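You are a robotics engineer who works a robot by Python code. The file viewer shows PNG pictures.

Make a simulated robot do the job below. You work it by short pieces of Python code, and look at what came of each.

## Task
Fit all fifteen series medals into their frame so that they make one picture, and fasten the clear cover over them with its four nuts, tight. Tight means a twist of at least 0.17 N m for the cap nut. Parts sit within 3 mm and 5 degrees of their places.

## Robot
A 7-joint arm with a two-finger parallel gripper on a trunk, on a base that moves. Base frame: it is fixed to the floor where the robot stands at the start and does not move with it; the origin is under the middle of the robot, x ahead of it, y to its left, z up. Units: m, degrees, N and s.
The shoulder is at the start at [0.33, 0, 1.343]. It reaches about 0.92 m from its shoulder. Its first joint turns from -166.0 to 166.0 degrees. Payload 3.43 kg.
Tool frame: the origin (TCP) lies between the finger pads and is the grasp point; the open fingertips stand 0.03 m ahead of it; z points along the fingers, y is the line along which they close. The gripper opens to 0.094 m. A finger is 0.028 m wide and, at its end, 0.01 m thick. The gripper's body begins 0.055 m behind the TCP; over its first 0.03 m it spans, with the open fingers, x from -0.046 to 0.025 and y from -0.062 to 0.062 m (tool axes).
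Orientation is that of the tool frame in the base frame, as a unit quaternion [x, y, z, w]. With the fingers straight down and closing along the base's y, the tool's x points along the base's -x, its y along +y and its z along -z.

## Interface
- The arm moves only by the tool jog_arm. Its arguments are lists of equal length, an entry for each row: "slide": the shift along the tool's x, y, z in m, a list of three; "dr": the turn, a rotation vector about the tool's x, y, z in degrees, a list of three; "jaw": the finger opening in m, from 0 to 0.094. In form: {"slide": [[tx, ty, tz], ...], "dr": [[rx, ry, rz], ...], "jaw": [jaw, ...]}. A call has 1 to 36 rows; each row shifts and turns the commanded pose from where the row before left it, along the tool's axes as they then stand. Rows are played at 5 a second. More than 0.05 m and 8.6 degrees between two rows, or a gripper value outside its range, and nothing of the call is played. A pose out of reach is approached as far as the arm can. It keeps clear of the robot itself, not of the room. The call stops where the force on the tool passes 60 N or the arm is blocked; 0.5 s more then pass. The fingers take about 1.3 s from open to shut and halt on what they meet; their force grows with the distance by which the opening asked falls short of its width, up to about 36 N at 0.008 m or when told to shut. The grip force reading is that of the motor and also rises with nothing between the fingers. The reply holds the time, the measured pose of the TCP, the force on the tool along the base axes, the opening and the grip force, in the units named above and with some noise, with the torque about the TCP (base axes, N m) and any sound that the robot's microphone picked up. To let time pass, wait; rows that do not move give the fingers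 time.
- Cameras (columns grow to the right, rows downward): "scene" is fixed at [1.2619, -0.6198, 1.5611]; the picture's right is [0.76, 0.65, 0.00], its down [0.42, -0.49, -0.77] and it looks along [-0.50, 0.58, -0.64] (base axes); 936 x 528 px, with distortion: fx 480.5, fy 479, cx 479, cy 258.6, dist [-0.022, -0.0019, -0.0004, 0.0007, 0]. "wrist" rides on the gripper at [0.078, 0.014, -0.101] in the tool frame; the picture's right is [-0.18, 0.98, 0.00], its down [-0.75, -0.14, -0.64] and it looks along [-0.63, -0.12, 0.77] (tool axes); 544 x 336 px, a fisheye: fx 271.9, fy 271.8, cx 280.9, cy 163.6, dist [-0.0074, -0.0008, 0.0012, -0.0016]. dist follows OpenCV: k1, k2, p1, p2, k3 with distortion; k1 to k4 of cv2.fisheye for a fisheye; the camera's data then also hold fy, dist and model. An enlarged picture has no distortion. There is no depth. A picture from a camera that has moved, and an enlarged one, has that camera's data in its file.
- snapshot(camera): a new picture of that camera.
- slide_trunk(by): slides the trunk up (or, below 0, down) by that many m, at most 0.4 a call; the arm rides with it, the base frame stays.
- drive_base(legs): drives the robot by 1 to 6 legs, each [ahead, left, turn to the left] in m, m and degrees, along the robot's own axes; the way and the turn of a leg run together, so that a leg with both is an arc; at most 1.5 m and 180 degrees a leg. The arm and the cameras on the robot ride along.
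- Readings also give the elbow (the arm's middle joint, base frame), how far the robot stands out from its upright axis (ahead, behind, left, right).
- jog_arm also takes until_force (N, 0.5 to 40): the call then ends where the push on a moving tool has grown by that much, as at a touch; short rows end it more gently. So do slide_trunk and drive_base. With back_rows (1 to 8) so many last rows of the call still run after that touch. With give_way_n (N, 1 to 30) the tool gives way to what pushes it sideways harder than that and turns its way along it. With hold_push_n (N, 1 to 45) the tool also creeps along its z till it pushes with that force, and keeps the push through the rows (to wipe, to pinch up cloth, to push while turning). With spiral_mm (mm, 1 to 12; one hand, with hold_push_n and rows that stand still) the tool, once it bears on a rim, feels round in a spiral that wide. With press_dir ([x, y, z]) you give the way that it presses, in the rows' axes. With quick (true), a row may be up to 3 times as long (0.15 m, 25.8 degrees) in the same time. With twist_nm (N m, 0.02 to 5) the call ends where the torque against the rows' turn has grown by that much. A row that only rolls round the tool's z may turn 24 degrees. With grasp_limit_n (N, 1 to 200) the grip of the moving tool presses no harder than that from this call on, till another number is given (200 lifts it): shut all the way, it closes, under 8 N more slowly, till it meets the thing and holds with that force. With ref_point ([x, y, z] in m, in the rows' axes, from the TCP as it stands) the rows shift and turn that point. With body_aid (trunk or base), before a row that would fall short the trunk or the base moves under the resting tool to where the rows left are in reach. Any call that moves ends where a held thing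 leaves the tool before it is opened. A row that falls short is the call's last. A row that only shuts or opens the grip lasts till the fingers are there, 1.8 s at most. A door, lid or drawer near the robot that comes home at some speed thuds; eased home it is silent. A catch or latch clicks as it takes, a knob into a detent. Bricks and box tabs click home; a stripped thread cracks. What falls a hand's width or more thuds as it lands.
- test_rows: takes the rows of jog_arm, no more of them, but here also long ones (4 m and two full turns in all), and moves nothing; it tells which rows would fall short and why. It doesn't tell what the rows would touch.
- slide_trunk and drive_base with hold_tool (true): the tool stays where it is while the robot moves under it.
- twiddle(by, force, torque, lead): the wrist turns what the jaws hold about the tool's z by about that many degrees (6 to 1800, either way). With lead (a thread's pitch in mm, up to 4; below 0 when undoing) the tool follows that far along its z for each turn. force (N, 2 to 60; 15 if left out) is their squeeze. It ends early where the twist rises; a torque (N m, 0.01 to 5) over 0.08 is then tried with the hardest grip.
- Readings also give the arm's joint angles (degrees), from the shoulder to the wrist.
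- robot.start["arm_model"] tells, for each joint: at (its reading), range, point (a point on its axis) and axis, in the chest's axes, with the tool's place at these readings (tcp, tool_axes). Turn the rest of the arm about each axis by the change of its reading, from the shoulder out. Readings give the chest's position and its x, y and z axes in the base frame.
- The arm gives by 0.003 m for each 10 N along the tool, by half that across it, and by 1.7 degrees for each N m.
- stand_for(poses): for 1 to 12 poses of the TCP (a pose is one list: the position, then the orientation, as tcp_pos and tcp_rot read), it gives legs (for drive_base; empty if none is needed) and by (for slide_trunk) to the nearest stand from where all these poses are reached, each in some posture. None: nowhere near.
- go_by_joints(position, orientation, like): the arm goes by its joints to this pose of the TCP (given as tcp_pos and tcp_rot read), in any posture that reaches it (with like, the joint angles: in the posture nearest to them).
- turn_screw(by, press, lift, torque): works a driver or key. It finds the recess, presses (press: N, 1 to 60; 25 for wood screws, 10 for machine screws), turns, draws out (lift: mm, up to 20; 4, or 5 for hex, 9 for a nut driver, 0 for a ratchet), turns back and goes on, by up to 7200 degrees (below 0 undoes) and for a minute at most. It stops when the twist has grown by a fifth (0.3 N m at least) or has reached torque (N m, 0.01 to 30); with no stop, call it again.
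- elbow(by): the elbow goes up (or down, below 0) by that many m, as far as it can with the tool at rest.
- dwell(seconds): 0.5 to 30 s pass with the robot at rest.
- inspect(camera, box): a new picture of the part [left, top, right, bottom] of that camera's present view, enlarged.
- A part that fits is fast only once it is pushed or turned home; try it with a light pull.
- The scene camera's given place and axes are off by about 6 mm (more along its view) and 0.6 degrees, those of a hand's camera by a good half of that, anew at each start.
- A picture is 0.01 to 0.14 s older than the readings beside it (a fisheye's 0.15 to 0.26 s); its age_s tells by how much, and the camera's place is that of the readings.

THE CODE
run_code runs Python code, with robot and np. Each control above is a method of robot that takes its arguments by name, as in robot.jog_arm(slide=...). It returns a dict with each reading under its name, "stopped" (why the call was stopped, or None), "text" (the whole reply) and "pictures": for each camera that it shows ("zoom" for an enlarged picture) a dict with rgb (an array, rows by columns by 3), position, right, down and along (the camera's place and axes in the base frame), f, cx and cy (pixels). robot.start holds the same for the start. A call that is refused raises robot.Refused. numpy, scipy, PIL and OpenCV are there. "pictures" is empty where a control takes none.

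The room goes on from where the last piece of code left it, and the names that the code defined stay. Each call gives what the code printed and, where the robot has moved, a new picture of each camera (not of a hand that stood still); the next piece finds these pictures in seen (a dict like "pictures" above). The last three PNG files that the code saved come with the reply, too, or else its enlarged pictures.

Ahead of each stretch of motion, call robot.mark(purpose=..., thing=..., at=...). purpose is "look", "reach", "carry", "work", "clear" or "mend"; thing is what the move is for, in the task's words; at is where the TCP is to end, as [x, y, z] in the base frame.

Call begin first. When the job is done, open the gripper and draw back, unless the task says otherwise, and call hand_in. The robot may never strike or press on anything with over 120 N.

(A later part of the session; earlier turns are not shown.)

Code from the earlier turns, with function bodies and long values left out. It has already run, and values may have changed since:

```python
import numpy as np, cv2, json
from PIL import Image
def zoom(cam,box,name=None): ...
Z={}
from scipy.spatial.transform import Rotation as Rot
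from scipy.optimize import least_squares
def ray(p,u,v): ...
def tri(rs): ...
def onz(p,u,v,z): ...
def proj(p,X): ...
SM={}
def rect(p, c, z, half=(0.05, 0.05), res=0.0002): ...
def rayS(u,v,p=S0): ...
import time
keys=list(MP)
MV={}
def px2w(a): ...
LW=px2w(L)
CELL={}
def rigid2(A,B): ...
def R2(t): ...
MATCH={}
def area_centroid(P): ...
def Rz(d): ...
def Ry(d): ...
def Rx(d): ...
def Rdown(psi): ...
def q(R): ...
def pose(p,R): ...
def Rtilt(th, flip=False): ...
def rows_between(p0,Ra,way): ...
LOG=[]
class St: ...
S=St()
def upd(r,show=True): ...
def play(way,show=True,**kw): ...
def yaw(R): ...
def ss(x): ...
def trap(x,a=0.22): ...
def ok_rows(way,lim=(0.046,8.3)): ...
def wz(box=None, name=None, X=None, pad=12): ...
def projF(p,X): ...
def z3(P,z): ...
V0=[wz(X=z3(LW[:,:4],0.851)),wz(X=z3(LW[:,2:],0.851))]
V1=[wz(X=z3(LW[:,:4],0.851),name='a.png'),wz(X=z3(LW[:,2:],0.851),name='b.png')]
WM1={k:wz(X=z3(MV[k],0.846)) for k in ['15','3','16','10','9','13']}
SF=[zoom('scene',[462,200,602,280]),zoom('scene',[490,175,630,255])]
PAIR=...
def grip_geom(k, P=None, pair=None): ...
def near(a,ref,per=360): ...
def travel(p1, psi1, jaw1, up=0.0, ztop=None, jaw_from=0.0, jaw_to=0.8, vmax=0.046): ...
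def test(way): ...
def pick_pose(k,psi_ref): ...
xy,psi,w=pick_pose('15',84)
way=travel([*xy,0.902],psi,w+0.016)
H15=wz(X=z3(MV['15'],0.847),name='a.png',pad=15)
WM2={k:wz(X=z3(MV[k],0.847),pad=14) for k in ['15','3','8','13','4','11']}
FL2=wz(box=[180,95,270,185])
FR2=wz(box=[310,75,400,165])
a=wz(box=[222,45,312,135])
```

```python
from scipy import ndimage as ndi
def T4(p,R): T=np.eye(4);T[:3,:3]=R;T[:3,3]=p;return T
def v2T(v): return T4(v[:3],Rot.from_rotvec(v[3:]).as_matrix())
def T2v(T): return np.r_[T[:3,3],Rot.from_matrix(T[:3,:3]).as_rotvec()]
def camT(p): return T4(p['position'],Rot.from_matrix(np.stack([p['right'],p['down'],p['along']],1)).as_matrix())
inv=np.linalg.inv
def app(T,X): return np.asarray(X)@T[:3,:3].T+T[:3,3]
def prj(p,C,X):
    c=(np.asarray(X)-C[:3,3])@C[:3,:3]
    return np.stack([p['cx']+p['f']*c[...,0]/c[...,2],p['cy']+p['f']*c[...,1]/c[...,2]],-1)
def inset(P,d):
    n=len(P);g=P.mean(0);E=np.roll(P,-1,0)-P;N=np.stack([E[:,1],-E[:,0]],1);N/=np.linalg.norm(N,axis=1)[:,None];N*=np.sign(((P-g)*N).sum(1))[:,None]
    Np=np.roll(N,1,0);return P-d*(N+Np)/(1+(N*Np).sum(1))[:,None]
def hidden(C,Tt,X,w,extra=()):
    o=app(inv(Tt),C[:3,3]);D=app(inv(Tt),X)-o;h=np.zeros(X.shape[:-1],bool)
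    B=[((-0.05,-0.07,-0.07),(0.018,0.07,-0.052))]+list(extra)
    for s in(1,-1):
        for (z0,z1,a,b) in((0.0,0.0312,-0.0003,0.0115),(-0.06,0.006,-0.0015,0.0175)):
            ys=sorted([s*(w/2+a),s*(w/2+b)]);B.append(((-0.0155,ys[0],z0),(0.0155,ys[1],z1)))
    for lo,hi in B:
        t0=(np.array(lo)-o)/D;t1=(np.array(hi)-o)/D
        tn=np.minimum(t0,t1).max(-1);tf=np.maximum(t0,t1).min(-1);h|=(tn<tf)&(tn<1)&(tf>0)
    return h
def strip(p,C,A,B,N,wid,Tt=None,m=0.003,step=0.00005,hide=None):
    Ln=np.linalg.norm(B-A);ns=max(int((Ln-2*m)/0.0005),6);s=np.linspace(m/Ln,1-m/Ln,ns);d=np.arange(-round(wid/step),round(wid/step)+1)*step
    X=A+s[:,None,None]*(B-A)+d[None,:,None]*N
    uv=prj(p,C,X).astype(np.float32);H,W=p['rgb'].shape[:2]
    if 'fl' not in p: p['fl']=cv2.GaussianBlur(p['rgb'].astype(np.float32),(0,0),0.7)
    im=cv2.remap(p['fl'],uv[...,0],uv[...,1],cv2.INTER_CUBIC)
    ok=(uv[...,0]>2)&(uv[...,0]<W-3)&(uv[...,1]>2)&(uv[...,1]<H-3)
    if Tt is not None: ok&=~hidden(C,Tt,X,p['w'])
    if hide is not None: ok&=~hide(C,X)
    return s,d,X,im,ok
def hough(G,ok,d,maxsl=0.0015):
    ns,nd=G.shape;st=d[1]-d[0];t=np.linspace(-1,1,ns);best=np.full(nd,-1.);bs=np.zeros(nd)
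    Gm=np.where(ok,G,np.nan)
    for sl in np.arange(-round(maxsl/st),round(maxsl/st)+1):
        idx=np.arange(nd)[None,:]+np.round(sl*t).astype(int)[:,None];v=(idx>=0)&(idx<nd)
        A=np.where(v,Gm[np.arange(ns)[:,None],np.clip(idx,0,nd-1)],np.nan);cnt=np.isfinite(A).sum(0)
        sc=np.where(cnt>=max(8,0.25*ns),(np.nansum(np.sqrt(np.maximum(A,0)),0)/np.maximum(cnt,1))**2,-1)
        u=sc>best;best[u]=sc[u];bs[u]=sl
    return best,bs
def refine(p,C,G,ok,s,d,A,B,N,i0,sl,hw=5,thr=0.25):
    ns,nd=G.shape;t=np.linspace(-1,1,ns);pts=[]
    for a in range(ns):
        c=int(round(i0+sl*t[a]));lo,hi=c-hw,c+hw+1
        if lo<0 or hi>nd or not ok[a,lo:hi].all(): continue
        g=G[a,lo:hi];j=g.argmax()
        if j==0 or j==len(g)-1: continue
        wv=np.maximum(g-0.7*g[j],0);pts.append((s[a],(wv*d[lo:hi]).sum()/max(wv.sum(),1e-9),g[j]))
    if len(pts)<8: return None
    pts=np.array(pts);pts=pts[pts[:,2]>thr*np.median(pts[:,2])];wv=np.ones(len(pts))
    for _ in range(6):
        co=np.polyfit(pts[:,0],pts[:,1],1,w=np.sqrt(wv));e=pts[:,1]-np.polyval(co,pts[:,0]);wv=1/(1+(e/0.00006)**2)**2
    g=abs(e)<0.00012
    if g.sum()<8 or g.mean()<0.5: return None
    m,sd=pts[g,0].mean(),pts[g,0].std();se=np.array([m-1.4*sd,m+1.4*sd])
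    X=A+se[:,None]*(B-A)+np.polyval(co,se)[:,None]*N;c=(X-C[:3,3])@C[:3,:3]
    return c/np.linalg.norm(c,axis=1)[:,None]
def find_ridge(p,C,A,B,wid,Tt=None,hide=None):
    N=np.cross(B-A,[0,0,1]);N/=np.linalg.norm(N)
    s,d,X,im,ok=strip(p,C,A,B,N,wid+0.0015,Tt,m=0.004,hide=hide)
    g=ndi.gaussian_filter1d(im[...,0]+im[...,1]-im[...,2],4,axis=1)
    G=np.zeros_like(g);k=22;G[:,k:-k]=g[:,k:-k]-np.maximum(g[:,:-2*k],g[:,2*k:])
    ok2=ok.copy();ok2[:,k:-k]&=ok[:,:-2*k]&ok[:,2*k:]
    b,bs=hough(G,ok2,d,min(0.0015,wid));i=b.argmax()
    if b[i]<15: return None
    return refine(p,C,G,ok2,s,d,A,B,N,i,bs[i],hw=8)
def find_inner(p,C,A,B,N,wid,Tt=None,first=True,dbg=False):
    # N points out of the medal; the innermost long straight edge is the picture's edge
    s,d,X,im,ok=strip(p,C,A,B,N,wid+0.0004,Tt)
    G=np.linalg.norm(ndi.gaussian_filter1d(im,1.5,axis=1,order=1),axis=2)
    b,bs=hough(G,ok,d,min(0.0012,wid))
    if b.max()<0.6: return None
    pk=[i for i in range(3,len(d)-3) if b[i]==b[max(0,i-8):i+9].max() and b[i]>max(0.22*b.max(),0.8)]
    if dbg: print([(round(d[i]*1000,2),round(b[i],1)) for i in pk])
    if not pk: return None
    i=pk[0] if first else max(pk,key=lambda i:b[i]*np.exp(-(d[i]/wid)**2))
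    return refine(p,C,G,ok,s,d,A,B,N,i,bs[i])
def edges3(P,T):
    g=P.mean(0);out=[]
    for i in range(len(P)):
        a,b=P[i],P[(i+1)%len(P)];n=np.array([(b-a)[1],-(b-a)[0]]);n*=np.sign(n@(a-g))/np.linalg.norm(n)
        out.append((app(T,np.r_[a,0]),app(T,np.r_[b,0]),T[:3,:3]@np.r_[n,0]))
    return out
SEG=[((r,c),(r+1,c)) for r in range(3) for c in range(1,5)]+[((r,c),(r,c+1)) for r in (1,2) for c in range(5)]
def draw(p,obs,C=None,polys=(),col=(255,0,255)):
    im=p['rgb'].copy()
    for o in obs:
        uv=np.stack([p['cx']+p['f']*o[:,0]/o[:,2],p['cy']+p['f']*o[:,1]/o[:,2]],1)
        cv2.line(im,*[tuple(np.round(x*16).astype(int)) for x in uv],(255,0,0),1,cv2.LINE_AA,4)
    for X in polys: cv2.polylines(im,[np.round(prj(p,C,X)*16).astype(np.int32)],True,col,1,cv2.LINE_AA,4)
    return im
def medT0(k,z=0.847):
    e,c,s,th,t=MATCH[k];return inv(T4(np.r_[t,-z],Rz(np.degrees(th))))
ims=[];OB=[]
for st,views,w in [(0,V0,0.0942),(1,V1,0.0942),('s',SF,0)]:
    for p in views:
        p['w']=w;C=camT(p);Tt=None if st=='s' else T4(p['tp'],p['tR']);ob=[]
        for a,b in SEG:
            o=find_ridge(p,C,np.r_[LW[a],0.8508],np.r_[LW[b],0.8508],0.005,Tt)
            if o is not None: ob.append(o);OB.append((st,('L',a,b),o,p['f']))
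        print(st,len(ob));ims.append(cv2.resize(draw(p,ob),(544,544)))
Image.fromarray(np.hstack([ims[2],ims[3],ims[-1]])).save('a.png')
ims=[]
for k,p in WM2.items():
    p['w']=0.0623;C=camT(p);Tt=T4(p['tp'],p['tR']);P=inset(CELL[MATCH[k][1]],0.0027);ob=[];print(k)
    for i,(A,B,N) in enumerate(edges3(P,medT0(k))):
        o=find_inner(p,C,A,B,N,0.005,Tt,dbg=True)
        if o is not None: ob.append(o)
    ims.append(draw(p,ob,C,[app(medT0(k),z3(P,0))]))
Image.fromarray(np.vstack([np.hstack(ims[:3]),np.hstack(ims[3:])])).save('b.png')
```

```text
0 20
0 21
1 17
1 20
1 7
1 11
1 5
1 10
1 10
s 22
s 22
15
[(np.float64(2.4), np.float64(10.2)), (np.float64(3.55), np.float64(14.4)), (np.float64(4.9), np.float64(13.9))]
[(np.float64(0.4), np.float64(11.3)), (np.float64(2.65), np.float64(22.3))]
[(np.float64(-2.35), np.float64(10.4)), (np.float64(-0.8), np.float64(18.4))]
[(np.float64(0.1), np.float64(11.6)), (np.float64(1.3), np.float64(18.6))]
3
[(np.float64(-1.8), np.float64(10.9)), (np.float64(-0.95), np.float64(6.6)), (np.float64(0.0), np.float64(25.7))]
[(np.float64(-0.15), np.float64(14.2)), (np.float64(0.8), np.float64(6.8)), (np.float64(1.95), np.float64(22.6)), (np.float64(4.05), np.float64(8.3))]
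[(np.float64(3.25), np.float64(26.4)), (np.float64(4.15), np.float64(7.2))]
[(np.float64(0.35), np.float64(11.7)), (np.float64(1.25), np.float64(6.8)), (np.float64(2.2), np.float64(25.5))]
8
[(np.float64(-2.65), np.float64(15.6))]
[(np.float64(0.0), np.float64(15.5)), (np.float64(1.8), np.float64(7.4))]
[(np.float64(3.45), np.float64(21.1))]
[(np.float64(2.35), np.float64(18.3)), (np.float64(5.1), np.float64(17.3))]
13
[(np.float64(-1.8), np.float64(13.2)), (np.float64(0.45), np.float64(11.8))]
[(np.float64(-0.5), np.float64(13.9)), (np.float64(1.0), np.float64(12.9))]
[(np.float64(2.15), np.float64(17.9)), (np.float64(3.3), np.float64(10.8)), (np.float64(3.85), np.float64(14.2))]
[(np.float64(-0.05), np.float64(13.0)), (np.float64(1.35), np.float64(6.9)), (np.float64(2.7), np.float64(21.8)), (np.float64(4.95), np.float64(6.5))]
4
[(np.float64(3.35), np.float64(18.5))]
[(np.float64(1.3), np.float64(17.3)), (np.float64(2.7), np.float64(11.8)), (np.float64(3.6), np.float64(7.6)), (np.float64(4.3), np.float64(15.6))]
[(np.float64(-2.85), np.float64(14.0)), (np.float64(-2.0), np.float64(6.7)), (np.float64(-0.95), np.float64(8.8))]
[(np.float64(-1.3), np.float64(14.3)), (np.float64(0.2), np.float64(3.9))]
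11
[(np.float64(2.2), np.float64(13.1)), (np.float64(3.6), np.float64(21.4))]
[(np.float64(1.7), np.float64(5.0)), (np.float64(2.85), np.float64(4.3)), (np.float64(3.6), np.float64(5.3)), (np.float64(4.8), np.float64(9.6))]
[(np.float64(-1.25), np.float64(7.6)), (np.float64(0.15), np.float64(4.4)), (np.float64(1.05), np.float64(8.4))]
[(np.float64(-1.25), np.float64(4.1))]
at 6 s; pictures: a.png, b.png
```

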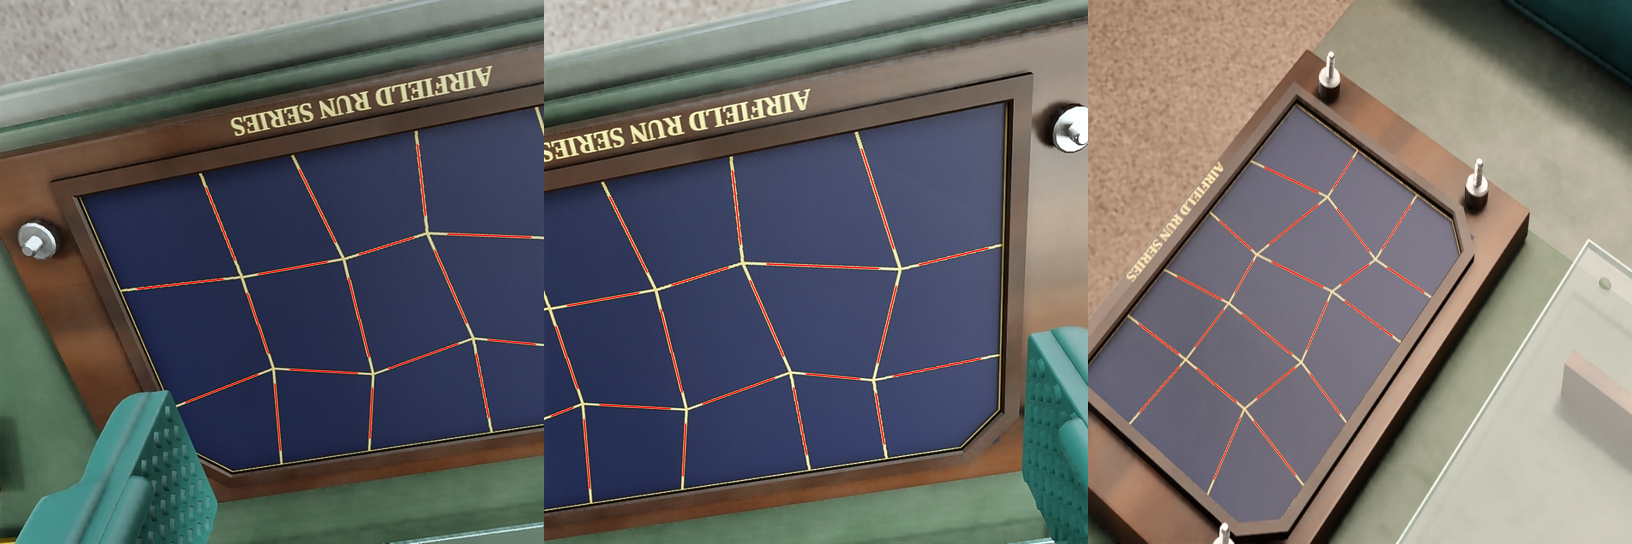

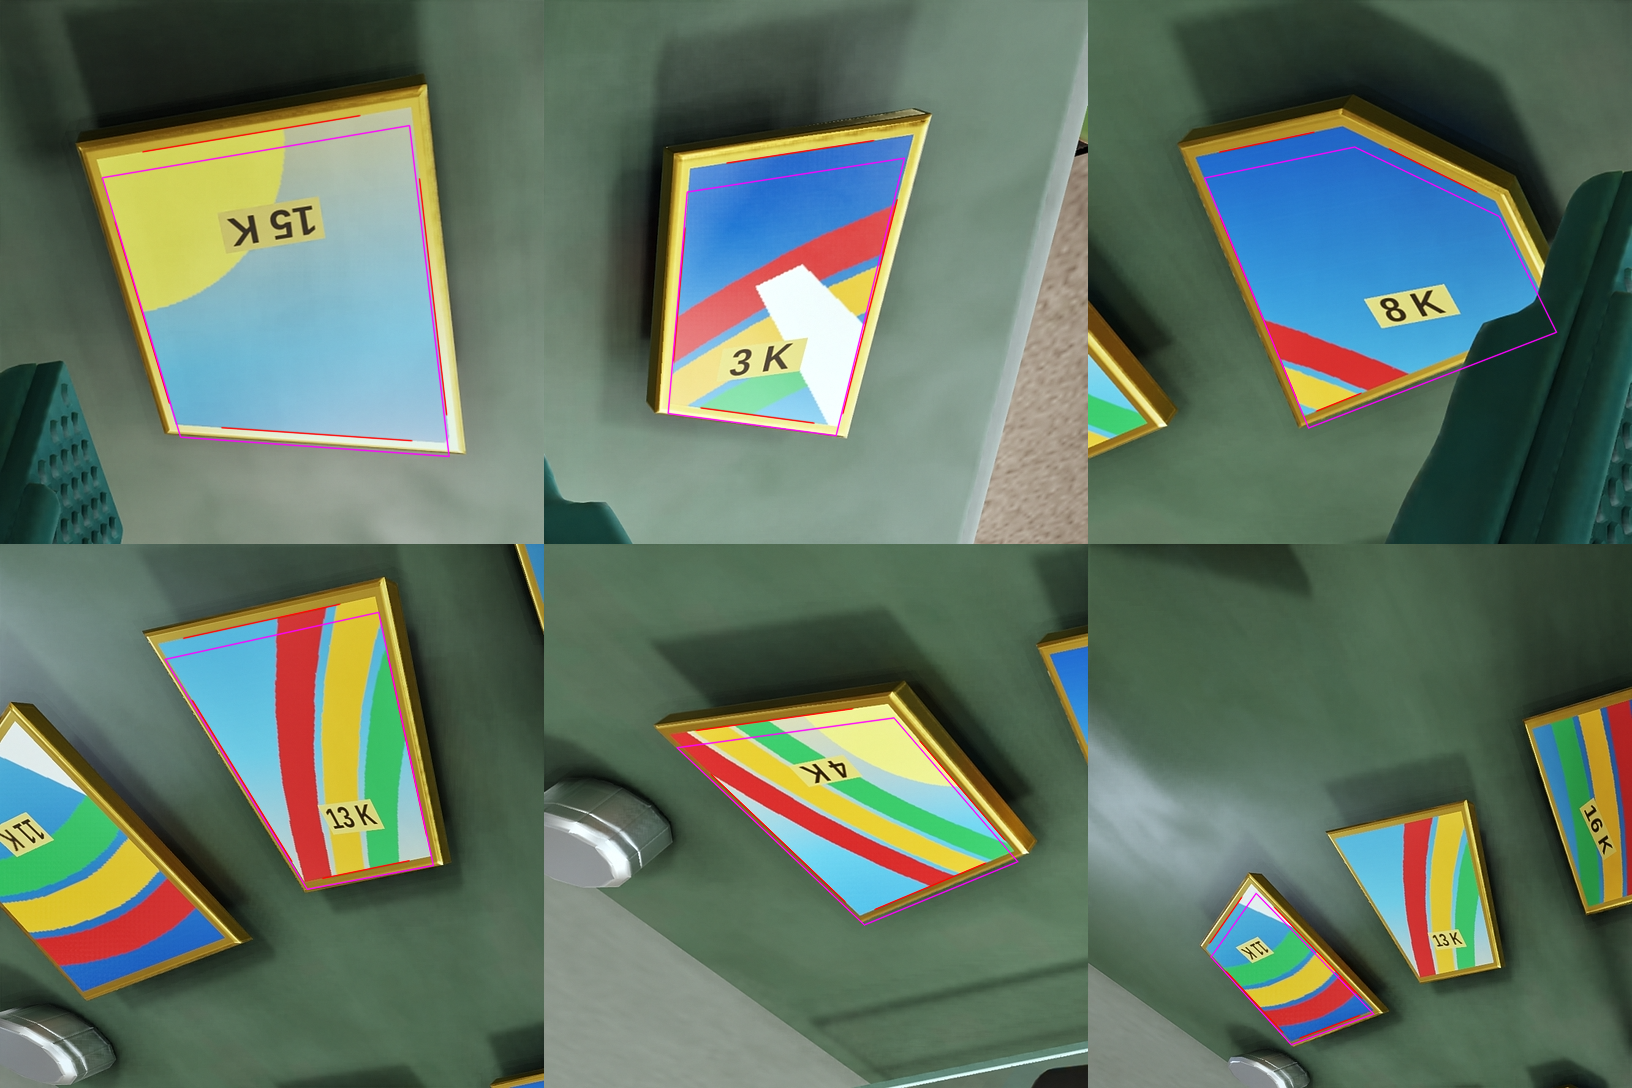

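```python
from scipy.sparse import lil_matrix
STAND={}
def reg_stand(p):
    STAND[p['stand']]=dict(T=T4(p['tp'],p['tR']),C=camT(p))
for p in (V0[0],V1[0],WM2['15']): reg_stand(p)
Mg0=v2T(np.mean([T2v(inv(s['T'])@s['C']) for s in STAND.values()],0));print(Mg0.round(4))
CS0=camT(SF[0]);FC=LW.reshape(-1,2).mean(0)*0+np.array([0.7252,0.2443])
PAR={'fr':np.array([FC[0],FC[1],0.8508,0,0,0.]),'WH':np.array([0.0742,0.1237]),'cut':np.array([0.0175]),
 'in':(LW[1:3,1:5]-FC).ravel(),'b0':LW[0,1:5,1]-FC[1],'b3':LW[3,1:5,1]-FC[1],'l0':LW[1:3,0,0]-FC[0],'l5':LW[1:3,5,0]-FC[0],
 'ins':np.array([0.0024]),'mz':np.array([0.847]),'Mg':np.zeros(6),'Mt':np.zeros(6),'sc':np.zeros(6),'fg':np.array([0.0007,0.0137])}
for k in keys:
    T=medT0(k)@T4(np.r_[FC,0],np.eye(3));PAR['m'+k]=np.array([T[0,3],T[1,3],np.arctan2(T[1,0],T[0,0])])
def lattice(P):
    Lc=np.zeros((4,6,2));h,w=P['WH'];Lc[0,:,0]=-h;Lc[3,:,0]=h;Lc[:,0,1]=-w;Lc[:,5,1]=w
    Lc[1:3,1:5]=P['in'].reshape(2,4,2);Lc[0,1:5,1]=P['b0'];Lc[3,1:5,1]=P['b3'];Lc[1:3,0,0]=P['l0'];Lc[1:3,5,0]=P['l5'];return Lc
def cellp(P,k,Lc=None):
    if Lc is None: Lc=lattice(P)
    r,c=MATCH[k][1];Q=[Lc[r,c],Lc[r,c+1],Lc[r+1,c+1],Lc[r+1,c]];a=P['cut'][0]
    if (r,c)==(2,0): Q=Q[:3]+[Q[3]+[0,a],Q[3]-[a,0]]
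    if (r,c)==(2,4): Q=Q[:2]+[Q[2]-[a,0],Q[2]-[0,a],Q[3]]
    return np.array(Q)
def frT(P=None): return v2T((P or PAR)['fr'])
def medT(k,P=None):
    P=P or PAR;v=P['m'+k];c,s=np.cos(v[2]),np.sin(v[2]);return T4([v[0],v[1],P['mz'][0]],[[c,-s,0],[s,c,0],[0,0,1]])
def toolT(st,P=None): P=P or PAR;return STAND[st]['T']@v2T(P.get('s%s'%st,np.zeros(6)))
def mount(P=None): return Mg0@v2T((P or PAR)['Mt'])
def camP(st,P=None):
    P=P or PAR
    return CS0@v2T(P['sc']) if st=='s' else toolT(st,P)@mount(P)
def nray(p,u,v): d=np.array([(u-p['cx'])/p['f'],(v-p['cy'])/p['f'],1]);return d/np.linalg.norm(d)
FOB=[(nray(FL2,457/1.5,206/1.5),1,-1,0.0623),(nray(FL2,572/1.5,530/1.5),-1,-1,0.0623),(nray(FR2,286/1.5,243/1.5),1,1,0.0623),
 (nray(Z['wl'],390,90),1,-1,0.0942),(nray(Z['wl'],476,293),-1,-1,0.0942),(nray(Z['wr'],69,146),1,1,0.0942)]
SIG=np.array([0.0005]*3+[0.001]*3)
def BA(OB,free=None,verbose=True):
    for st in STAND: PAR.setdefault('s%s'%st,np.zeros(6))
    ks=[k for k in PAR if free is None or free(k)];ix=np.cumsum([0]+[len(PAR[k]) for k in ks])
    sts=sorted({o[0] for o in OB},key=str);feats=sorted({o[1] for o in OB},key=str)
    si=np.array([sts.index(o[0]) for o in OB]);fi=np.array([feats.index(o[1]) for o in OB]);D=np.array([o[2] for o in OB]);wt=np.array([1/(0.35/o[3]+(0.0001 if o[0]=='s' else 0.0002)) for o in OB])
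    P0={k:v.copy() for k,v in PAR.items()}
    def f(x,split=False):
        P=dict(PAR);P.update({k:x[ix[i]:ix[i+1]] for i,k in enumerate(ks)});Lc=lattice(P);F=frT(P);AB=[];cache={}
        for ft in feats:
            if ft[0]=='L': AB.append(app(F,z3([Lc[ft[1]],Lc[ft[2]]],0)))
            else:
                if ft[1] not in cache: cache[ft[1]]=app(medT(ft[1],P),z3(inset(cellp(P,ft[1],Lc),P['ins'][0]),0))
                X=cache[ft[1]];AB.append(X[[ft[2],(ft[2]+1)%len(X)]])
        AB=np.array(AB)[fi];Cs=np.array([camP(s,P) for s in sts])[si]
        c=np.einsum('nij,njk->nik',AB-Cs[:,None,:3,3],Cs[:,:3,:3]);n=np.cross(c[:,0],c[:,1]);n/=np.linalg.norm(n,axis=1)[:,None]
        r=np.einsum('nij,nj->ni',D,n)*wt[:,None];pr=[]
        Mg=Mg0@v2T(P['Mg'])
        for st in STAND:
            pr+=[P['s%s'%st]/SIG,T2v(inv(STAND[st]['C'])@toolT(st,P)@Mg)/SIG]
        pr+=[P['Mg']/np.r_[[0.0005]*3,[0.003]*3],P['Mt']/np.r_[[0.003]*3,[0.006]*3],P['sc']/np.r_[[0.008]*3,[0.012]*3],P['fr'][3:5]/0.0005,(P['fg']-[0.0007,0.0137])/0.0004]
        Mi=inv(mount(P));fr=[]
        for d,sx,sy,w in FOB:
            X=app(Mi,[sx*P['fg'][1],sy*(w/2+P['fg'][0]),0.03]);fr.append(np.cross(X/np.linalg.norm(X),d)/0.0015)
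        pr+=fr+[(P[k]-P0[k])/0.02 for k in ks]
        if split: return r,np.array(fr)
        r=r.ravel();r=np.sign(r)*np.sqrt(8*np.log1p(r*r/8))
        return np.concatenate([r]+pr)
    x0=np.concatenate([PAR[k] for k in ks]);sol=least_squares(f,x0,x_scale=0.001,max_nfev=40)
    r,fr=f(sol.x,True);PAR.update({k:sol.x[ix[i]:ix[i+1]].copy() for i,k in enumerate(ks)})
    sd=np.sqrt(np.diag(np.linalg.inv(sol.jac.T@sol.jac)));SD={k:sd[ix[i]:ix[i+1]] for i,k in enumerate(ks)}
    if verbose:
        print('obs',len(OB),'med|r|',{s:round(float(np.median(abs(r[si==i]))),2) for i,s in enumerate(sts)},'out',(abs(r).max(1)>4).sum(),'finger',np.linalg.norm(fr,axis=1).round(1))
        for k in ['fr','WH','cut','ins','mz','Mt','sc','fg']:
            if k in SD: print(k,(PAR[k]*1000).round(2),'+-',(SD[k]*1000).round(2))
    return r
def obs_medal(st,p,k,wid,first=True,T=None):
    C=camP(st);Tt=None if st=='s' else toolT(st);out=[]
    for i,(A,B,N) in enumerate(edges3(inset(cellp(PAR,k),PAR['ins'][0]),medT(k) if T is None else T)):
        o=find_inner(p,C,A,B,N,wid,Tt,first)
        if o is not None: out.append((st,('M',k,i),o,p['f']))
    return out
OBL=list(OB);OBM=[]
for k,p in WM2.items(): OBM+=obs_medal(2,p,k,0.005)
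for k,p in WM1.items(): p['w']=0.0942;OBM+=obs_medal(1,p,k,0.005)
for k,p in SM.items(): OBM+=obs_medal('s',p,k,0.002)
t0=time.time();r=BA(OBL+OBM);print(time.time()-t0)
OBM=[]
for k,p in WM2.items(): OBM+=obs_medal(2,p,k,0.0006,False)
for k,p in WM1.items(): OBM+=obs_medal(1,p,k,0.0006,False)
for k,p in SM.items(): OBM+=obs_medal('s',p,k,0.0008,False)
r=BA(OBL+OBM)
print([(o[0],o[1],x.round(1)) for o,x in zip(OBL+OBM,r) if abs(x).max()>4])
```

```text
[[-0.1842 -0.7528 -0.6319  0.0778]
 [ 0.9829 -0.142  -0.1174  0.0142]
 [-0.0013 -0.6428  0.7661 -0.1007]
 [ 0.      0.      0.      1.    ]]
obs 275 med|r| {0: 0.06, 1: 0.2, 2: 0.24, 's': 0.1} out 4 finger [0.3 2.  0.5 0.5 2.3 0.5]
fr [ 7.2450e+02  2.3900e+02  8.4588e+02  1.4000e-01  1.0000e-02 -1.0100e+00] +- [0.43 0.31 0.66 0.45 0.46 1.76]
WH [ 74.76 124.68] +- [0.14 0.2 ]
cut [18.02] +- [0.17]
ins [2.8] +- [0.03]
mz [845.82] +- [0.67]
Mt [-4.37 -2.69 -0.95 -1.6  -0.27 -4.17] +- [0.21 0.21 0.87 0.99 1.13 1.34]
sc [ 5.03  0.21  0.88 -4.15 -5.85  2.35] +- [1.58 1.02 2.05 0.8  1.38 1.11]
fg [ 0.65 13.78] +- [0.23 0.14]
6.620774030685425
obs 276 med|r| {0: 0.06, 1: 0.18, 2: 0.12, 's': 0.1} out 0 finger [0.2 2.  0.6 0.5 2.3 0.4]
fr [ 7.2454e+02  2.3902e+02  8.4581e+02  1.7000e-01 -1.0000e-02 -2.7000e-01] +- [0.43 0.31 0.66 0.45 0.46 1.69]
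WH [ 74.84 124.69] +- [0.14 0.2 ]
cut [17.96] +- [0.13]
ins [2.79] +- [0.03]
mz [845.73] +- [0.66]
Mt [-4.35 -2.64 -0.88 -1.25 -0.38 -3.91] +- [0.21 0.21 0.87 0.97 1.13 1.33]
sc [ 5.01  0.14  0.76 -4.24 -5.86  2.39] +- [1.57 1.01 2.03 0.79 1.36 1.1 ]
fg [ 0.64 13.77] +- [0.23 0.14]
[]
at 6 s; pictures: none, as the robot has not moved
```

```python
PAR['WH']=np.array([0.075,0.125]);PAR['cut']=np.array([0.018])
FREE=lambda k:k not in('WH','cut')
r=BA(OBL+OBM,FREE)
def peaks(p,C,A,B,N,lo,hi,Tt=None,rel=0.12):
    mid=(lo+hi)/2;s,d,X,im,ok=strip(p,C,A+N*mid,B+N*mid,N,(hi-lo)/2,Tt,m=0.008)
    g=ok.all(1)
    if g.sum()<8: return None
    G=np.linalg.norm(ndi.gaussian_filter1d(np.median(im[g],0),1.2,axis=0,order=1),axis=1)
    return [(round((d[i]+mid)*1000,2),round(float(G[i]),1)) for i in range(3,len(d)-3) if G[i]==G[max(0,i-5):i+6].max() and G[i]>max(rel*G.max(),0.7)]
for st,views in((2,WM2),(1,WM1),('s',{k:SM[k] for k in ['5','7','17','14']})):
  for k,p in views.items():
    if st==1 and k not in('15','3'): continue
    C=camP(st)
    for i,(A,B,N) in enumerate(edges3(cellp(PAR,k),medT(k))):
        v=C[:3,3]-(A+B)/2;sl=v@N/v[2]
        pk=peaks(p,C,A,B,N,-0.0035,0.007,None if st=='s' else toolT(st))
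        if pk: print(st,k,i,'slope %.2f'%sl,[(float(a),b) for a,b in pk])
```

```text
obs 276 med|r| {0: 0.07, 1: 0.19, 2: 0.12, 's': 0.1} out 0 finger [0.2 2.  0.5 0.4 2.2 0.2]
fr [ 7.2442e+02  2.3910e+02  8.4586e+02  1.2000e-01  0.0000e+00 -4.0000e-02] +- [0.42 0.3  0.66 0.44 0.46 1.68]
ins [2.81] +- [0.03]
mz [845.82] +- [0.66]
Mt [-4.38 -2.57 -1.64 -1.42 -0.3  -4.03] +- [0.21 0.2  0.72 0.96 1.13 1.33]
sc [ 5.04  0.06 -1.6  -4.36 -6.16  2.4 ] +- [1.57 1.01 1.35 0.79 1.35 1.1 ]
fg [ 0.82 13.84] +- [0.2  0.14]
2 15 0 slope 0.32 [(-2.85, 9.5), (-1.7, 15.7), (-0.75, 5.3), (-0.3, 15.4), (1.1, 4.7)]
2 15 1 slope -0.05 [(-2.8, 10.9), (-1.65, 3.9), (-1.1, 4.0), (-0.5, 27.0)]
2 15 2 slope -0.67 [(-2.8, 10.3), (-1.3, 18.5)]
2 15 3 slope -0.26 [(-2.8, 6.9), (-1.6, 19.5), (-0.75, 6.1)]
2 3 0 slope -0.41 [(-2.85, 11.7), (-1.65, 4.3), (-1.05, 26.7)]
2 3 1 slope 0.37 [(-2.8, 20.7), (-1.55, 5.2), (-0.7, 20.3), (1.35, 9.4), (3.05, 3.3)]
2 3 2 slope 0.26 [(-2.8, 27.4), (-1.7, 5.8), (-0.7, 36.2)]
2 3 3 slope -0.62 [(-3.05, 6.6), (-2.65, 8.1), (-1.55, 4.0), (-1.0, 28.1)]
2 8 0 slope -0.55 [(-2.8, 15.4), (-1.7, 6.3), (-1.05, 13.9)]
2 8 1 slope -0.68 [(-2.75, 16.7), (-1.75, 5.7), (-1.1, 6.6)]
2 8 2 slope 0.39 [(-2.8, 21.8), (-0.75, 9.1), (-0.2, 13.4), (1.45, 4.8)]
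2 8 3 slope 0.70 [(-2.8, 18.9), (-1.25, 3.5), (-0.45, 15.0), (0.0, 15.5), (2.95, 6.5)]
2 13 0 slope -0.03 [(-2.8, 12.6), (-1.45, 3.8), (-0.55, 11.5)]
2 13 1 slope -0.87 [(-2.75, 13.5), (-1.2, 13.3)]
2 13 2 slope -0.27 [(-2.8, 22.0), (-1.65, 13.8), (-1.1, 17.2)]
2 13 3 slope 0.55 [(-2.85, 15.0), (-1.5, 6.9), (-0.7, 6.0), (-0.1, 22.2), (2.15, 7.7)]
2 4 0 slope 0.47 [(-2.85, 22.2), (-1.25, 5.2), (-0.7, 12.2), (-0.2, 8.7), (1.85, 3.5)]
2 4 1 slope 1.01 [(-2.8, 20.2), (-1.4, 11.3), (-0.65, 4.3), (0.25, 15.9), (4.45, 9.8)]
2 4 2 slope -0.48 [(-2.8, 17.5), (-1.65, 4.7), (-0.95, 9.1)]
2 4 3 slope -1.37 [(-2.8, 16.8), (-1.25, 4.0)]
2 11 0 slope -0.59 [(-2.8, 12.3), (-1.85, 15.1), (-1.45, 22.5)]
2 11 1 slope 1.06 [(-2.55, 4.6), (-0.9, 5.3), (0.35, 8.8), (4.75, 2.6)]
2 11 2 slope 0.04 [(-2.8, 7.4), (-1.35, 3.2), (-0.35, 9.4), (5.65, 1.1)]
2 11 3 slope -1.44 [(-3.35, 3.2), (-2.4, 4.8), (-1.2, 1.6), (-0.8, 1.4)]
1 15 0 slope -0.82 [(-2.75, 12.3), (-1.1, 4.5)]
1 15 1 slope 0.60 [(-2.7, 10.4), (-1.45, 11.2), (-0.35, 14.3), (2.5, 3.9)]
1 15 2 slope 0.49 [(-2.75, 10.3), (-1.75, 2.1), (-0.35, 5.5), (2.0, 3.2)]
1 15 3 slope -0.73 [(-2.8, 10.0), (-0.85, 3.9)]
1 3 0 slope 0.55 [(-2.8, 9.2), (-0.15, 7.4), (2.4, 2.5)]
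1 3 1 slope -0.42 [(-2.85, 6.8), (-0.6, 4.4)]
1 3 2 slope -0.84 [(-3.05, 6.8), (-1.25, 4.1), (0.65, 1.0), (1.1, 0.9)]
1 3 3 slope 0.34 [(-2.7, 10.9), (-1.6, 12.2), (-0.65, 14.6), (0.6, 1.9)]
s 5 0 slope 0.43 [(-2.8, 11.8), (-1.55, 8.3), (-0.65, 23.3), (1.85, 5.2), (4.15, 3.9)]
s 5 1 slope -0.58 [(-2.8, 7.9), (-1.75, 3.2), (-0.95, 11.6)]
s 5 2 slope -0.56 [(-2.7, 7.7), (-1.7, 5.3), (-0.85, 15.0)]
s 5 3 slope 0.38 [(-2.85, 8.0), (-1.3, 4.7), (-0.55, 22.2)]
s 7 0 slope -0.52 [(-2.8, 13.2), (-1.65, 3.5), (-0.85, 14.0)]
s 7 1 slope 0.60 [(-2.9, 8.5), (-1.6, 3.9), (-0.45, 14.1), (2.65, 4.1)]
s 7 2 slope 0.49 [(-1.6, 7.2), (-0.7, 21.3), (2.05, 5.2), (5.1, 3.3)]
s 7 3 slope -0.54 [(-2.95, 7.0), (-1.1, 10.2)]
s 17 0 slope 0.34 [(-2.85, 16.5), (-0.65, 18.6), (1.35, 3.1)]
s 17 1 slope 0.58 [(-2.75, 9.5), (-1.3, 3.0), (-0.6, 17.7), (2.5, 3.7)]
s 17 2 slope -0.44 [(-2.8, 6.8), (-1.7, 4.8), (-0.85, 18.0)]
s 17 3 slope -0.64 [(-2.8, 8.7), (-1.8, 4.3), (-0.95, 16.1)]
s 14 0 slope -0.28 [(-2.75, 7.1), (-1.6, 4.4), (-0.8, 20.7)]
s 14 1 slope 0.73 [(-2.7, 7.7), (-1.5, 6.7), (-0.7, 5.6), (0.0, 16.8), (3.25, 3.6)]
s 14 2 slope 0.16 [(-2.75, 10.0), (-1.45, 2.6), (-0.7, 20.2), (0.25, 4.9)]
s 14 3 slope -0.60 [(-2.7, 7.2), (-1.9, 3.0), (-0.95, 14.0)]
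at 6 s; pictures: none, as the robot has not moved
```

```python
def resid(obs,C,getAB):
    r=[]
    for o in obs:
        c=(getAB(o[1])-C[:3,3])@C[:3,:3];n=np.cross(c[0],c[1]);n/=np.linalg.norm(n);r.append(o[2]@n/(0.35/o[3]+0.0002))
    return np.array(r).reshape(-1,2)
def rob(r): r=r.ravel();return np.sign(r)*np.sqrt(8*np.log1p(r*r/8))
def inner(k): return inset(cellp(PAR,k),PAR['ins'][0])
def cen(k): return area_centroid(cellp(PAR,k))[1]
def new_stand():
    st=len(LOG)
    if st not in STAND:
        p=robot.snapshot(camera='wrist')['pictures']['wrist'];STAND[st]=dict(T=T4(S.mp,S.mR),C=camT(p),cmd=T4(S.p,S.R),w=S.r['gripper_width'],snap=p)
        PAR['s%d'%st]=0.5*T2v(inv(STAND[st]['T'])@STAND[st]['C']@inv(Mg0@v2T(PAR['Mg'])))
    return st
def view(X,pad=12,name=None):
    st=new_stand();p=dict(STAND[st]['snap']);C=camP(st);p.update(position=C[:3,3],right=C[:3,0],down=C[:3,1],along=C[:3,2])
    uv=projF(p,X);c=(uv.max(0)+uv.min(0))/2;h=max((uv.max(0)-uv.min(0)).max()/2+pad,45)
    if not(-5<c[0]<549 and -5<c[1]<341): return None
    z=wz(box=[max(c[0]-h,0),max(c[1]-h,0),min(c[0]+h,544),min(c[1]+h,336)],name=name);z['w']=STAND[st]['w'];return z
PLACED={}
def poseT(k): return PLACED[k] if k in PLACED else medT(k)
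def about(T,k,v):
    # small motion v of a medal about its centroid, in its own axes
    G=T4(np.r_[cen(k),0],np.eye(3));return T@G@v2T(v)@inv(G)
def solve(st,obs,freek=(),sig=(0.002,0.002,0.0002,0.001,0.001,0.03),base=None):
    Lc=lattice(PAR);F=frT();ks=sorted({o[1][1] for o in obs if o[1][0]=='M'});IN={k:z3(inner(k),0) for k in ks};freek=[k for k in freek if k in ks]
    T0={k:(base or {}).get(k,poseT(k)) for k in ks};G={k:T4(np.r_[cen(k),0],np.eye(3)) for k in ks};Mg=Mg0@v2T(PAR['Mg']);M=mount()
    def f(x,sp=False):
        Tt=STAND[st]['T']@v2T(x[:6]);Ts=dict(T0)
        for i,k in enumerate(freek): Ts[k]=T0[k]@G[k]@v2T(x[6+6*i:12+6*i])@inv(G[k])
        def g(ft):
            if ft[0]=='L': return app(F,z3([Lc[ft[1]],Lc[ft[2]]],0))
            X=IN[ft[1]];return app(Ts[ft[1]],X[[ft[2],(ft[2]+1)%len(X)]])
        r=resid(obs,Tt@M,g)
        if sp: return r,Ts
        return np.concatenate([rob(r),x[:6]/SIG,T2v(inv(STAND[st]['C'])@Tt@Mg)/SIG]+[x[6+6*i:12+6*i]/np.array(sig[k] if isinstance(sig,dict) else sig) for i,k in enumerate(freek)])
    sol=least_squares(f,np.r_[PAR['s%d'%st],np.zeros(6*len(freek))],x_scale=0.001);PAR['s%d'%st]=sol.x[:6].copy()
    return f(sol.x,True)
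def set_med(k,T): PAR['m'+k]=np.array([T[0,3],T[1,3],np.arctan2(T[1,0],T[0,0])])
def sync(st=None):
    st=st or new_stand();T=toolT(st);d=(T[:3,3]-S.p)*1000;e=np.degrees(Rot.from_matrix(T[:3,:3]@S.R.T).as_rotvec());S.p=T[:3,3].copy();S.R=T[:3,:3].copy()
    print('  est-cmd mm',d.round(2),'deg',e.round(2))
def grip_pose(k,psi_ref,depth):
    gc,d,w,al=grip_geom(k,inset(cellp(PAR,k),0.0005));T=poseT(k);p=app(T,np.r_[gc,0])+[0,0,0.03-depth]
    return p,near(d-90+np.degrees(np.arctan2(T[1,0],T[0,0])),psi_ref,180),w
def line(p1,R1,jaw1,fr=(0.4,0.8,1.0),jfr=None):
    rv=Rot.from_matrix(S.R.T@R1).as_rotvec();p1=np.asarray(p1,float)
    return [(S.p+(p1-S.p)*h,S.R@Rot.from_rotvec(rv*h).as_matrix(),S.jaw+(jaw1-S.jaw)*(h if jfr is None else jfr[i])) for i,h in enumerate(fr)]
def down(p1,R1,jaw1,fr=(0.35,0.7,0.92,1.0)):
    # come down, with the sideways part and the turn done early
    rv=Rot.from_matrix(S.R.T@R1).as_rotvec();p1=np.asarray(p1,float);way=[]
    for h in fr:
        g=min(1,h/0.7);way.append((S.p+(p1-S.p)*[g,g,h],S.R@Rot.from_rotvec(rv*g).as_matrix(),S.jaw+(jaw1-S.jaw)*g))
    return way
def inhand(k,st,T):
    H=inv(toolT(st))@T;gc,d,w,al=grip_geom(k,inset(cellp(PAR,k),0.0005));c=app(H,np.r_[gc,0]);u=H[:3,:3]@np.r_[np.cos(np.radians(d)),np.sin(np.radians(d)),0]
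    n=-H[:3,2];print('  in hand: grip pt x %.2f y %.2f depth %.2f mm, yaw %.2f, tilt x %.2f y %.2f deg'%(c[0]*1e3,c[1]*1e3,(0.03-c[2])*1e3,np.degrees(np.arctan(u[0]/u[1])),np.degrees(n[0]),np.degrees(n[1])));return H
sync(2)
p,psi,w=grip_pose('15',S.psi,0.0033);print(p,psi,w)
robot.mark(purpose='reach',thing='15K medal',at=p.tolist())
r=play(down(p,Rdown(psi),w+0.008));S.psi=psi
st=new_stand();obs=[];VW={}
for k in ['15','3','8','13','16']:
    v=view(app(medT(k),z3(inner(k),0)),pad=16)
    if v is not None: VW[k]=v;obs+=obs_medal(st,v,k,0.0015)
r,Ts=solve(st,obs);print(len(obs),np.abs(r).max(1).round(1));sync(st);inhand('15',st,medT('15'))
Image.fromarray(draw(VW['15'],[],camP(st),[app(medT('15'),z3(inner('15'),0))])).save('a.png')
```

```text
est-cmd mm [-1.93  0.12 -1.69] deg [-0.07 -0.12  0.01]
[ 0.7672669  -0.0173661   0.87251585] 83.76413137440098 0.04623276813409413
t 6.6 stop None tcp [ 0.7672 -0.019   0.8741] err mm [-0.1 -1.6  1.6] deg [-0.    0.    0.07] F [0.4, -0.7, 1.0] w 0.0545 gf 0.0 q [57.8, 77.9, -102.4, 124.3, 73.0, -86.8, -15.5] elb [0.5546, -0.2882, 1.1095] {}
9 [0.5 8.2 1.8 8.2 0.4 1.4 2.9 1.7 0.2]
  est-cmd mm [ 0.93 -1.21  1.68] deg [-0.06 -0.06  0.17]
  in hand: grip pt x -1.13 y 1.09 depth 1.62 mm, yaw -0.17, tilt x -0.05 y 0.07 deg
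at 7 s; pictures: scene, wrist, a.png
```

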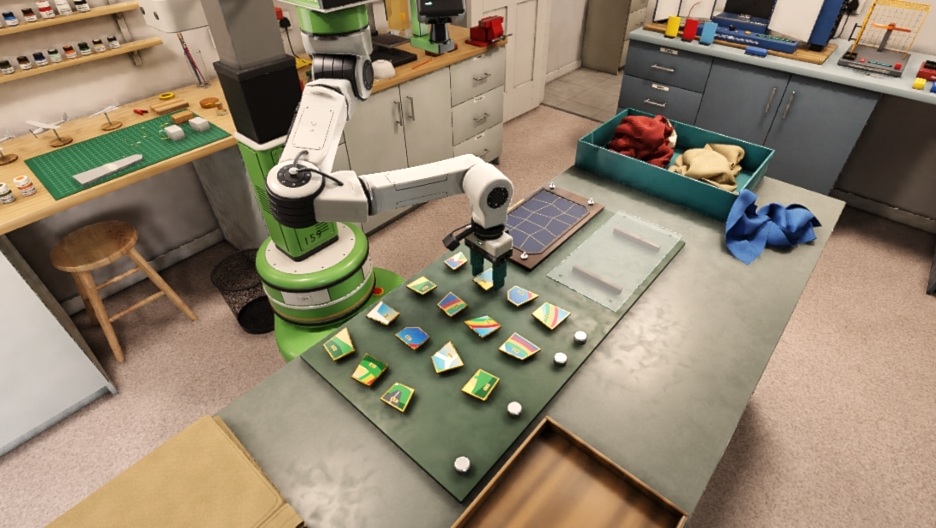

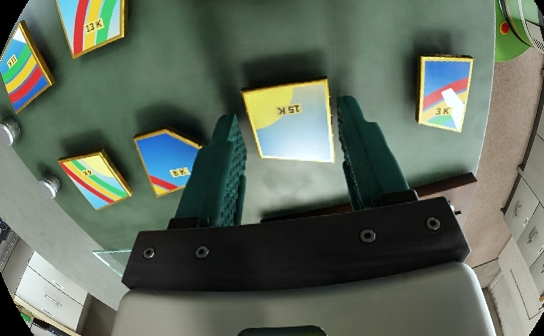

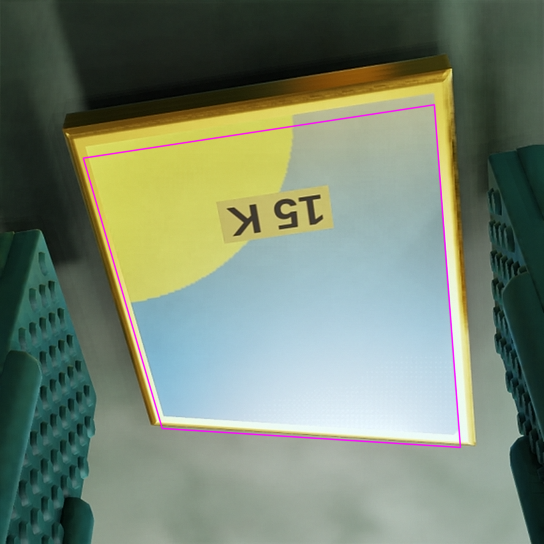

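```python
def coarse(p,C,k,T,Tt,wid=0.004,rot=2.0,hide=None):
    # shift and turn of the medal in its plane that fits all its edges best
    P=cellp(PAR,k);g=cen(k);D=[];W=wid+0.005
    for i,(A,B,N) in enumerate(edges3(P,T)):
        s,d,X,im,ok=strip(p,C,A,B,N,W,Tt,m=0.007,hide=hide)
        G=np.sqrt(ndi.maximum_filter1d(np.linalg.norm(ndi.gaussian_filter1d(im,2,axis=1,order=1),axis=2),5,axis=1));G=np.where(ok,G,0.9)
        v=C[:3,3]-(A+B)/2;sl=v@N/(v@T[:3,2]);n=(T[:3,:3].T@N)[:2];pts=P[i]+s[:,None]*(P[(i+1)%len(P)]-P[i])-g
        offs=[(-0.0028,1.3),(max(-0.0005+0.0008*sl,-0.0012),1.0)]+([(-0.0005+0.005*sl,0.5)] if sl>0.1 else [])
        D.append((G[::2],d,n,pts[::2],offs))
    sh=np.arange(-wid,wid+1e-9,0.0001);DX,DY=np.meshgrid(sh,sh,indexing='ij');best=(-1,)
    for th in np.radians(np.arange(-rot,rot+1e-6,0.33333)):
        sc=0
        for G,d,n,pts,offs in D:
            e=th*(-pts[:,1]*n[0]+pts[:,0]*n[1]);idx=np.clip(np.arange(len(d))[None]+np.round(e/0.00005).astype(int)[:,None],0,len(d)-1)
            pr=G[np.arange(len(G))[:,None],idx].mean(0)
            for o,wv in offs: sc=sc+wv*np.interp(DX*n[0]+DY*n[1]+o,d,pr)
        j=np.unravel_index(sc.argmax(),sc.shape)
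        if sc[j]>best[0]: best=(sc[j],DX[j],DY[j],th)
    return about(T,k,np.array([best[1],best[2],0,0,0,best[3]]))
def obs_med2(st,v,k,T=None,wid=0.004,rot=2.0):
    T=poseT(k) if T is None else T
    T1=coarse(v,camP(st),k,T,None if st=='s' else toolT(st),wid,rot);return obs_medal(st,v,k,0.0005,False,T1),T1
obs=[]
for k,v in VW.items():
    o,T1=obs_med2(st,v,k);obs+=o;print(k,len(o),(T2v(inv(medT(k))@T1)*1000).round(1))
r,Ts=solve(st,obs);print(len(obs),np.abs(r).max(1).round(1));sync(st);inhand('15',st,medT('15'))
print(T2v(inv(STAND[st]['T'])@toolT(st))*1000, T2v(inv(STAND[st]['C'])@toolT(st)@Mg0@v2T(PAR['Mg']))*1000)
Image.fromarray(draw(VW['15'],[],camP(st),[app(medT('15'),z3(inner('15'),0))])).save('a.png')
```

```text
15 4 [-3.1 -0.4  0.   0.   0.  11.6]
3 4 [ 3.  -1.   0.   0.   0.  29.1]
8 3 [ 1.4 -1.7  0.   0.   0.  -0. ]
13 4 [ 1.7 -1.8  0.   0.   0.   5.8]
15 [14.4  0.5  0.6 15.1  0.4  1.9  0.6  9.4  0.9  0.4  0.5  0.5  0.6  4.3
  1.1]
  est-cmd mm [0.23 0.62 1.84] deg [ 0.04 -0.05 -0.05]
  in hand: grip pt x -0.46 y 1.28 depth -0.22 mm, yaw -0.12, tilt x -0.01 y 0.11 deg
[-1.17794805 -1.11237726 -1.93875545  1.99170219  0.16510918 -0.80904223] [ 0.33032025  2.74467698 -1.44964762 -1.29860609  1.23884187 -0.81058736]
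at 7 s; pictures: a.png
```

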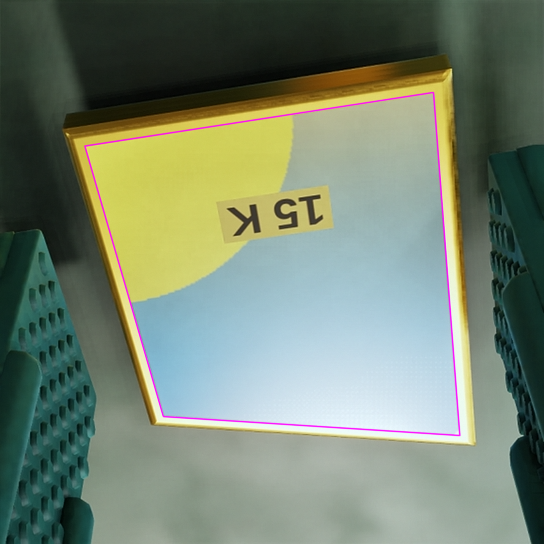

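```python
print([v['age_s'] for v in VW.values()],[v['age_s'] for v in WM2.values()],[v['age_s'] for v in V1])
S.p=STAND[st]['cmd'][:3,3].copy();S.R=STAND[st]['cmd'][:3,:3].copy()
r=robot.dwell(seconds=0.6);upd(r);print(r['text'])
st=new_stand();obs=[];VW={}
for k in ['15','3','8','13','4','11']:
    v=view(app(medT(k),z3(inner(k),0)),pad=16)
    if v is not None:
        VW[k]=v;o,T1=obs_med2(st,v,k);obs+=o;print(k,len(o),(T2v(inv(medT(k))@T1)*1000).round(1),v['age_s'])
r,Ts=solve(st,obs);print(len(obs),np.abs(r).max(1).round(1));inhand('15',st,medT('15'))
print((toolT(st)[:3,3]-S.p)*1000,T2v(inv(STAND[st]['T'])@toolT(st))*1000, T2v(inv(STAND[st]['C'])@toolT(st)@Mg0@v2T(PAR['Mg']))*1000)
OB4=obs
```

```text
[0.239, 0.239, 0.239, 0.239] [0.24, 0.24, 0.24, 0.24, 0.24, 0.24] [0.218, 0.218, 0.218, 0.218, 0.218, 0.218, 0.218]
t 7.2 stop None tcp [ 0.7672 -0.0189  0.8743] err mm [-0.1 -1.5  1.8] deg [-0.01 -0.16  0.07] F [0.3, -0.4, -0.3] w 0.0545 gf 0.1 q [57.8, 77.9, -102.4, 124.4, 73.0, -86.8, -15.5] elb [0.5521, -0.2853, 1.109] {}
t: 7.2
tcp_pos: [0.7672, -0.0189, 0.8743]
tcp_rot: [-0.668, 0.744, -0.001, 0.001]
force: [0.3, -0.4, -0.3]
mean force: [-0.35, 0.04, 0.21]
wrist_torque: [0.0, 0.01, 0.0]
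gripper_width: 0.0545
grasp_force: 0.1
joint angles: [57.8, 77.9, -102.4, 124.4, 73.0, -86.8, -15.5]
elbow: [0.5521, -0.2853, 1.109]
trunk travel left (down, up): [-0.388, 0.222]
robot x, y, heading: [0.0041, -0.0012, -0.0]
stands out: [0.819, 0.45, 0.29, 0.355]
chest position: [0.3298, 0.0, 1.1935]
chest axes: [[1.0, 0.0, -0.0002], [0.0, 1.0, 0.0], [0.0002, 0.0, 1.0]]
15 4 [-1.4  0.9  0.   0.   0.  -0. ] 0.238
3 4 [ 1.3 -0.4  0.   0.   0.  -0. ] 0.238
8 4 [ 1.9 -0.8  0.   0.   0.  -5.8] 0.238
13 4 [ 1.3 -1.2  0.   0.   0.  -0. ] 0.238
4 4 [-1.5  1.1  0.   0.   0.  -0. ] 0.238
11 4 [-1.   2.   0.   0.   0.  -5.8] 0.238
24 [0.6 1.1 0.7 0.3 0.4 0.2 0.3 0.7 0.9 0.5 0.3 0.4 0.3 0.2 0.3 0.3 0.4 0.5
 0.6 1.1 0.2 0.4 0.2 0.1]
  in hand: grip pt x -0.55 y 1.64 depth 1.55 mm, yaw -0.14, tilt x -0.02 y 0.13 deg
[ 1.51555621 -0.70070028  1.75055982] [-0.99823515 -1.48377686  0.03792953 -0.6246672   0.57999438 -1.19390205] [-0.16720429  1.44619862  0.01389898 -0.73582309  1.56507962 -0.70345856]
at 7 s; pictures: scene, wrist, 113_zoom.png, 114_zoom.png, 115_zoom.png
```

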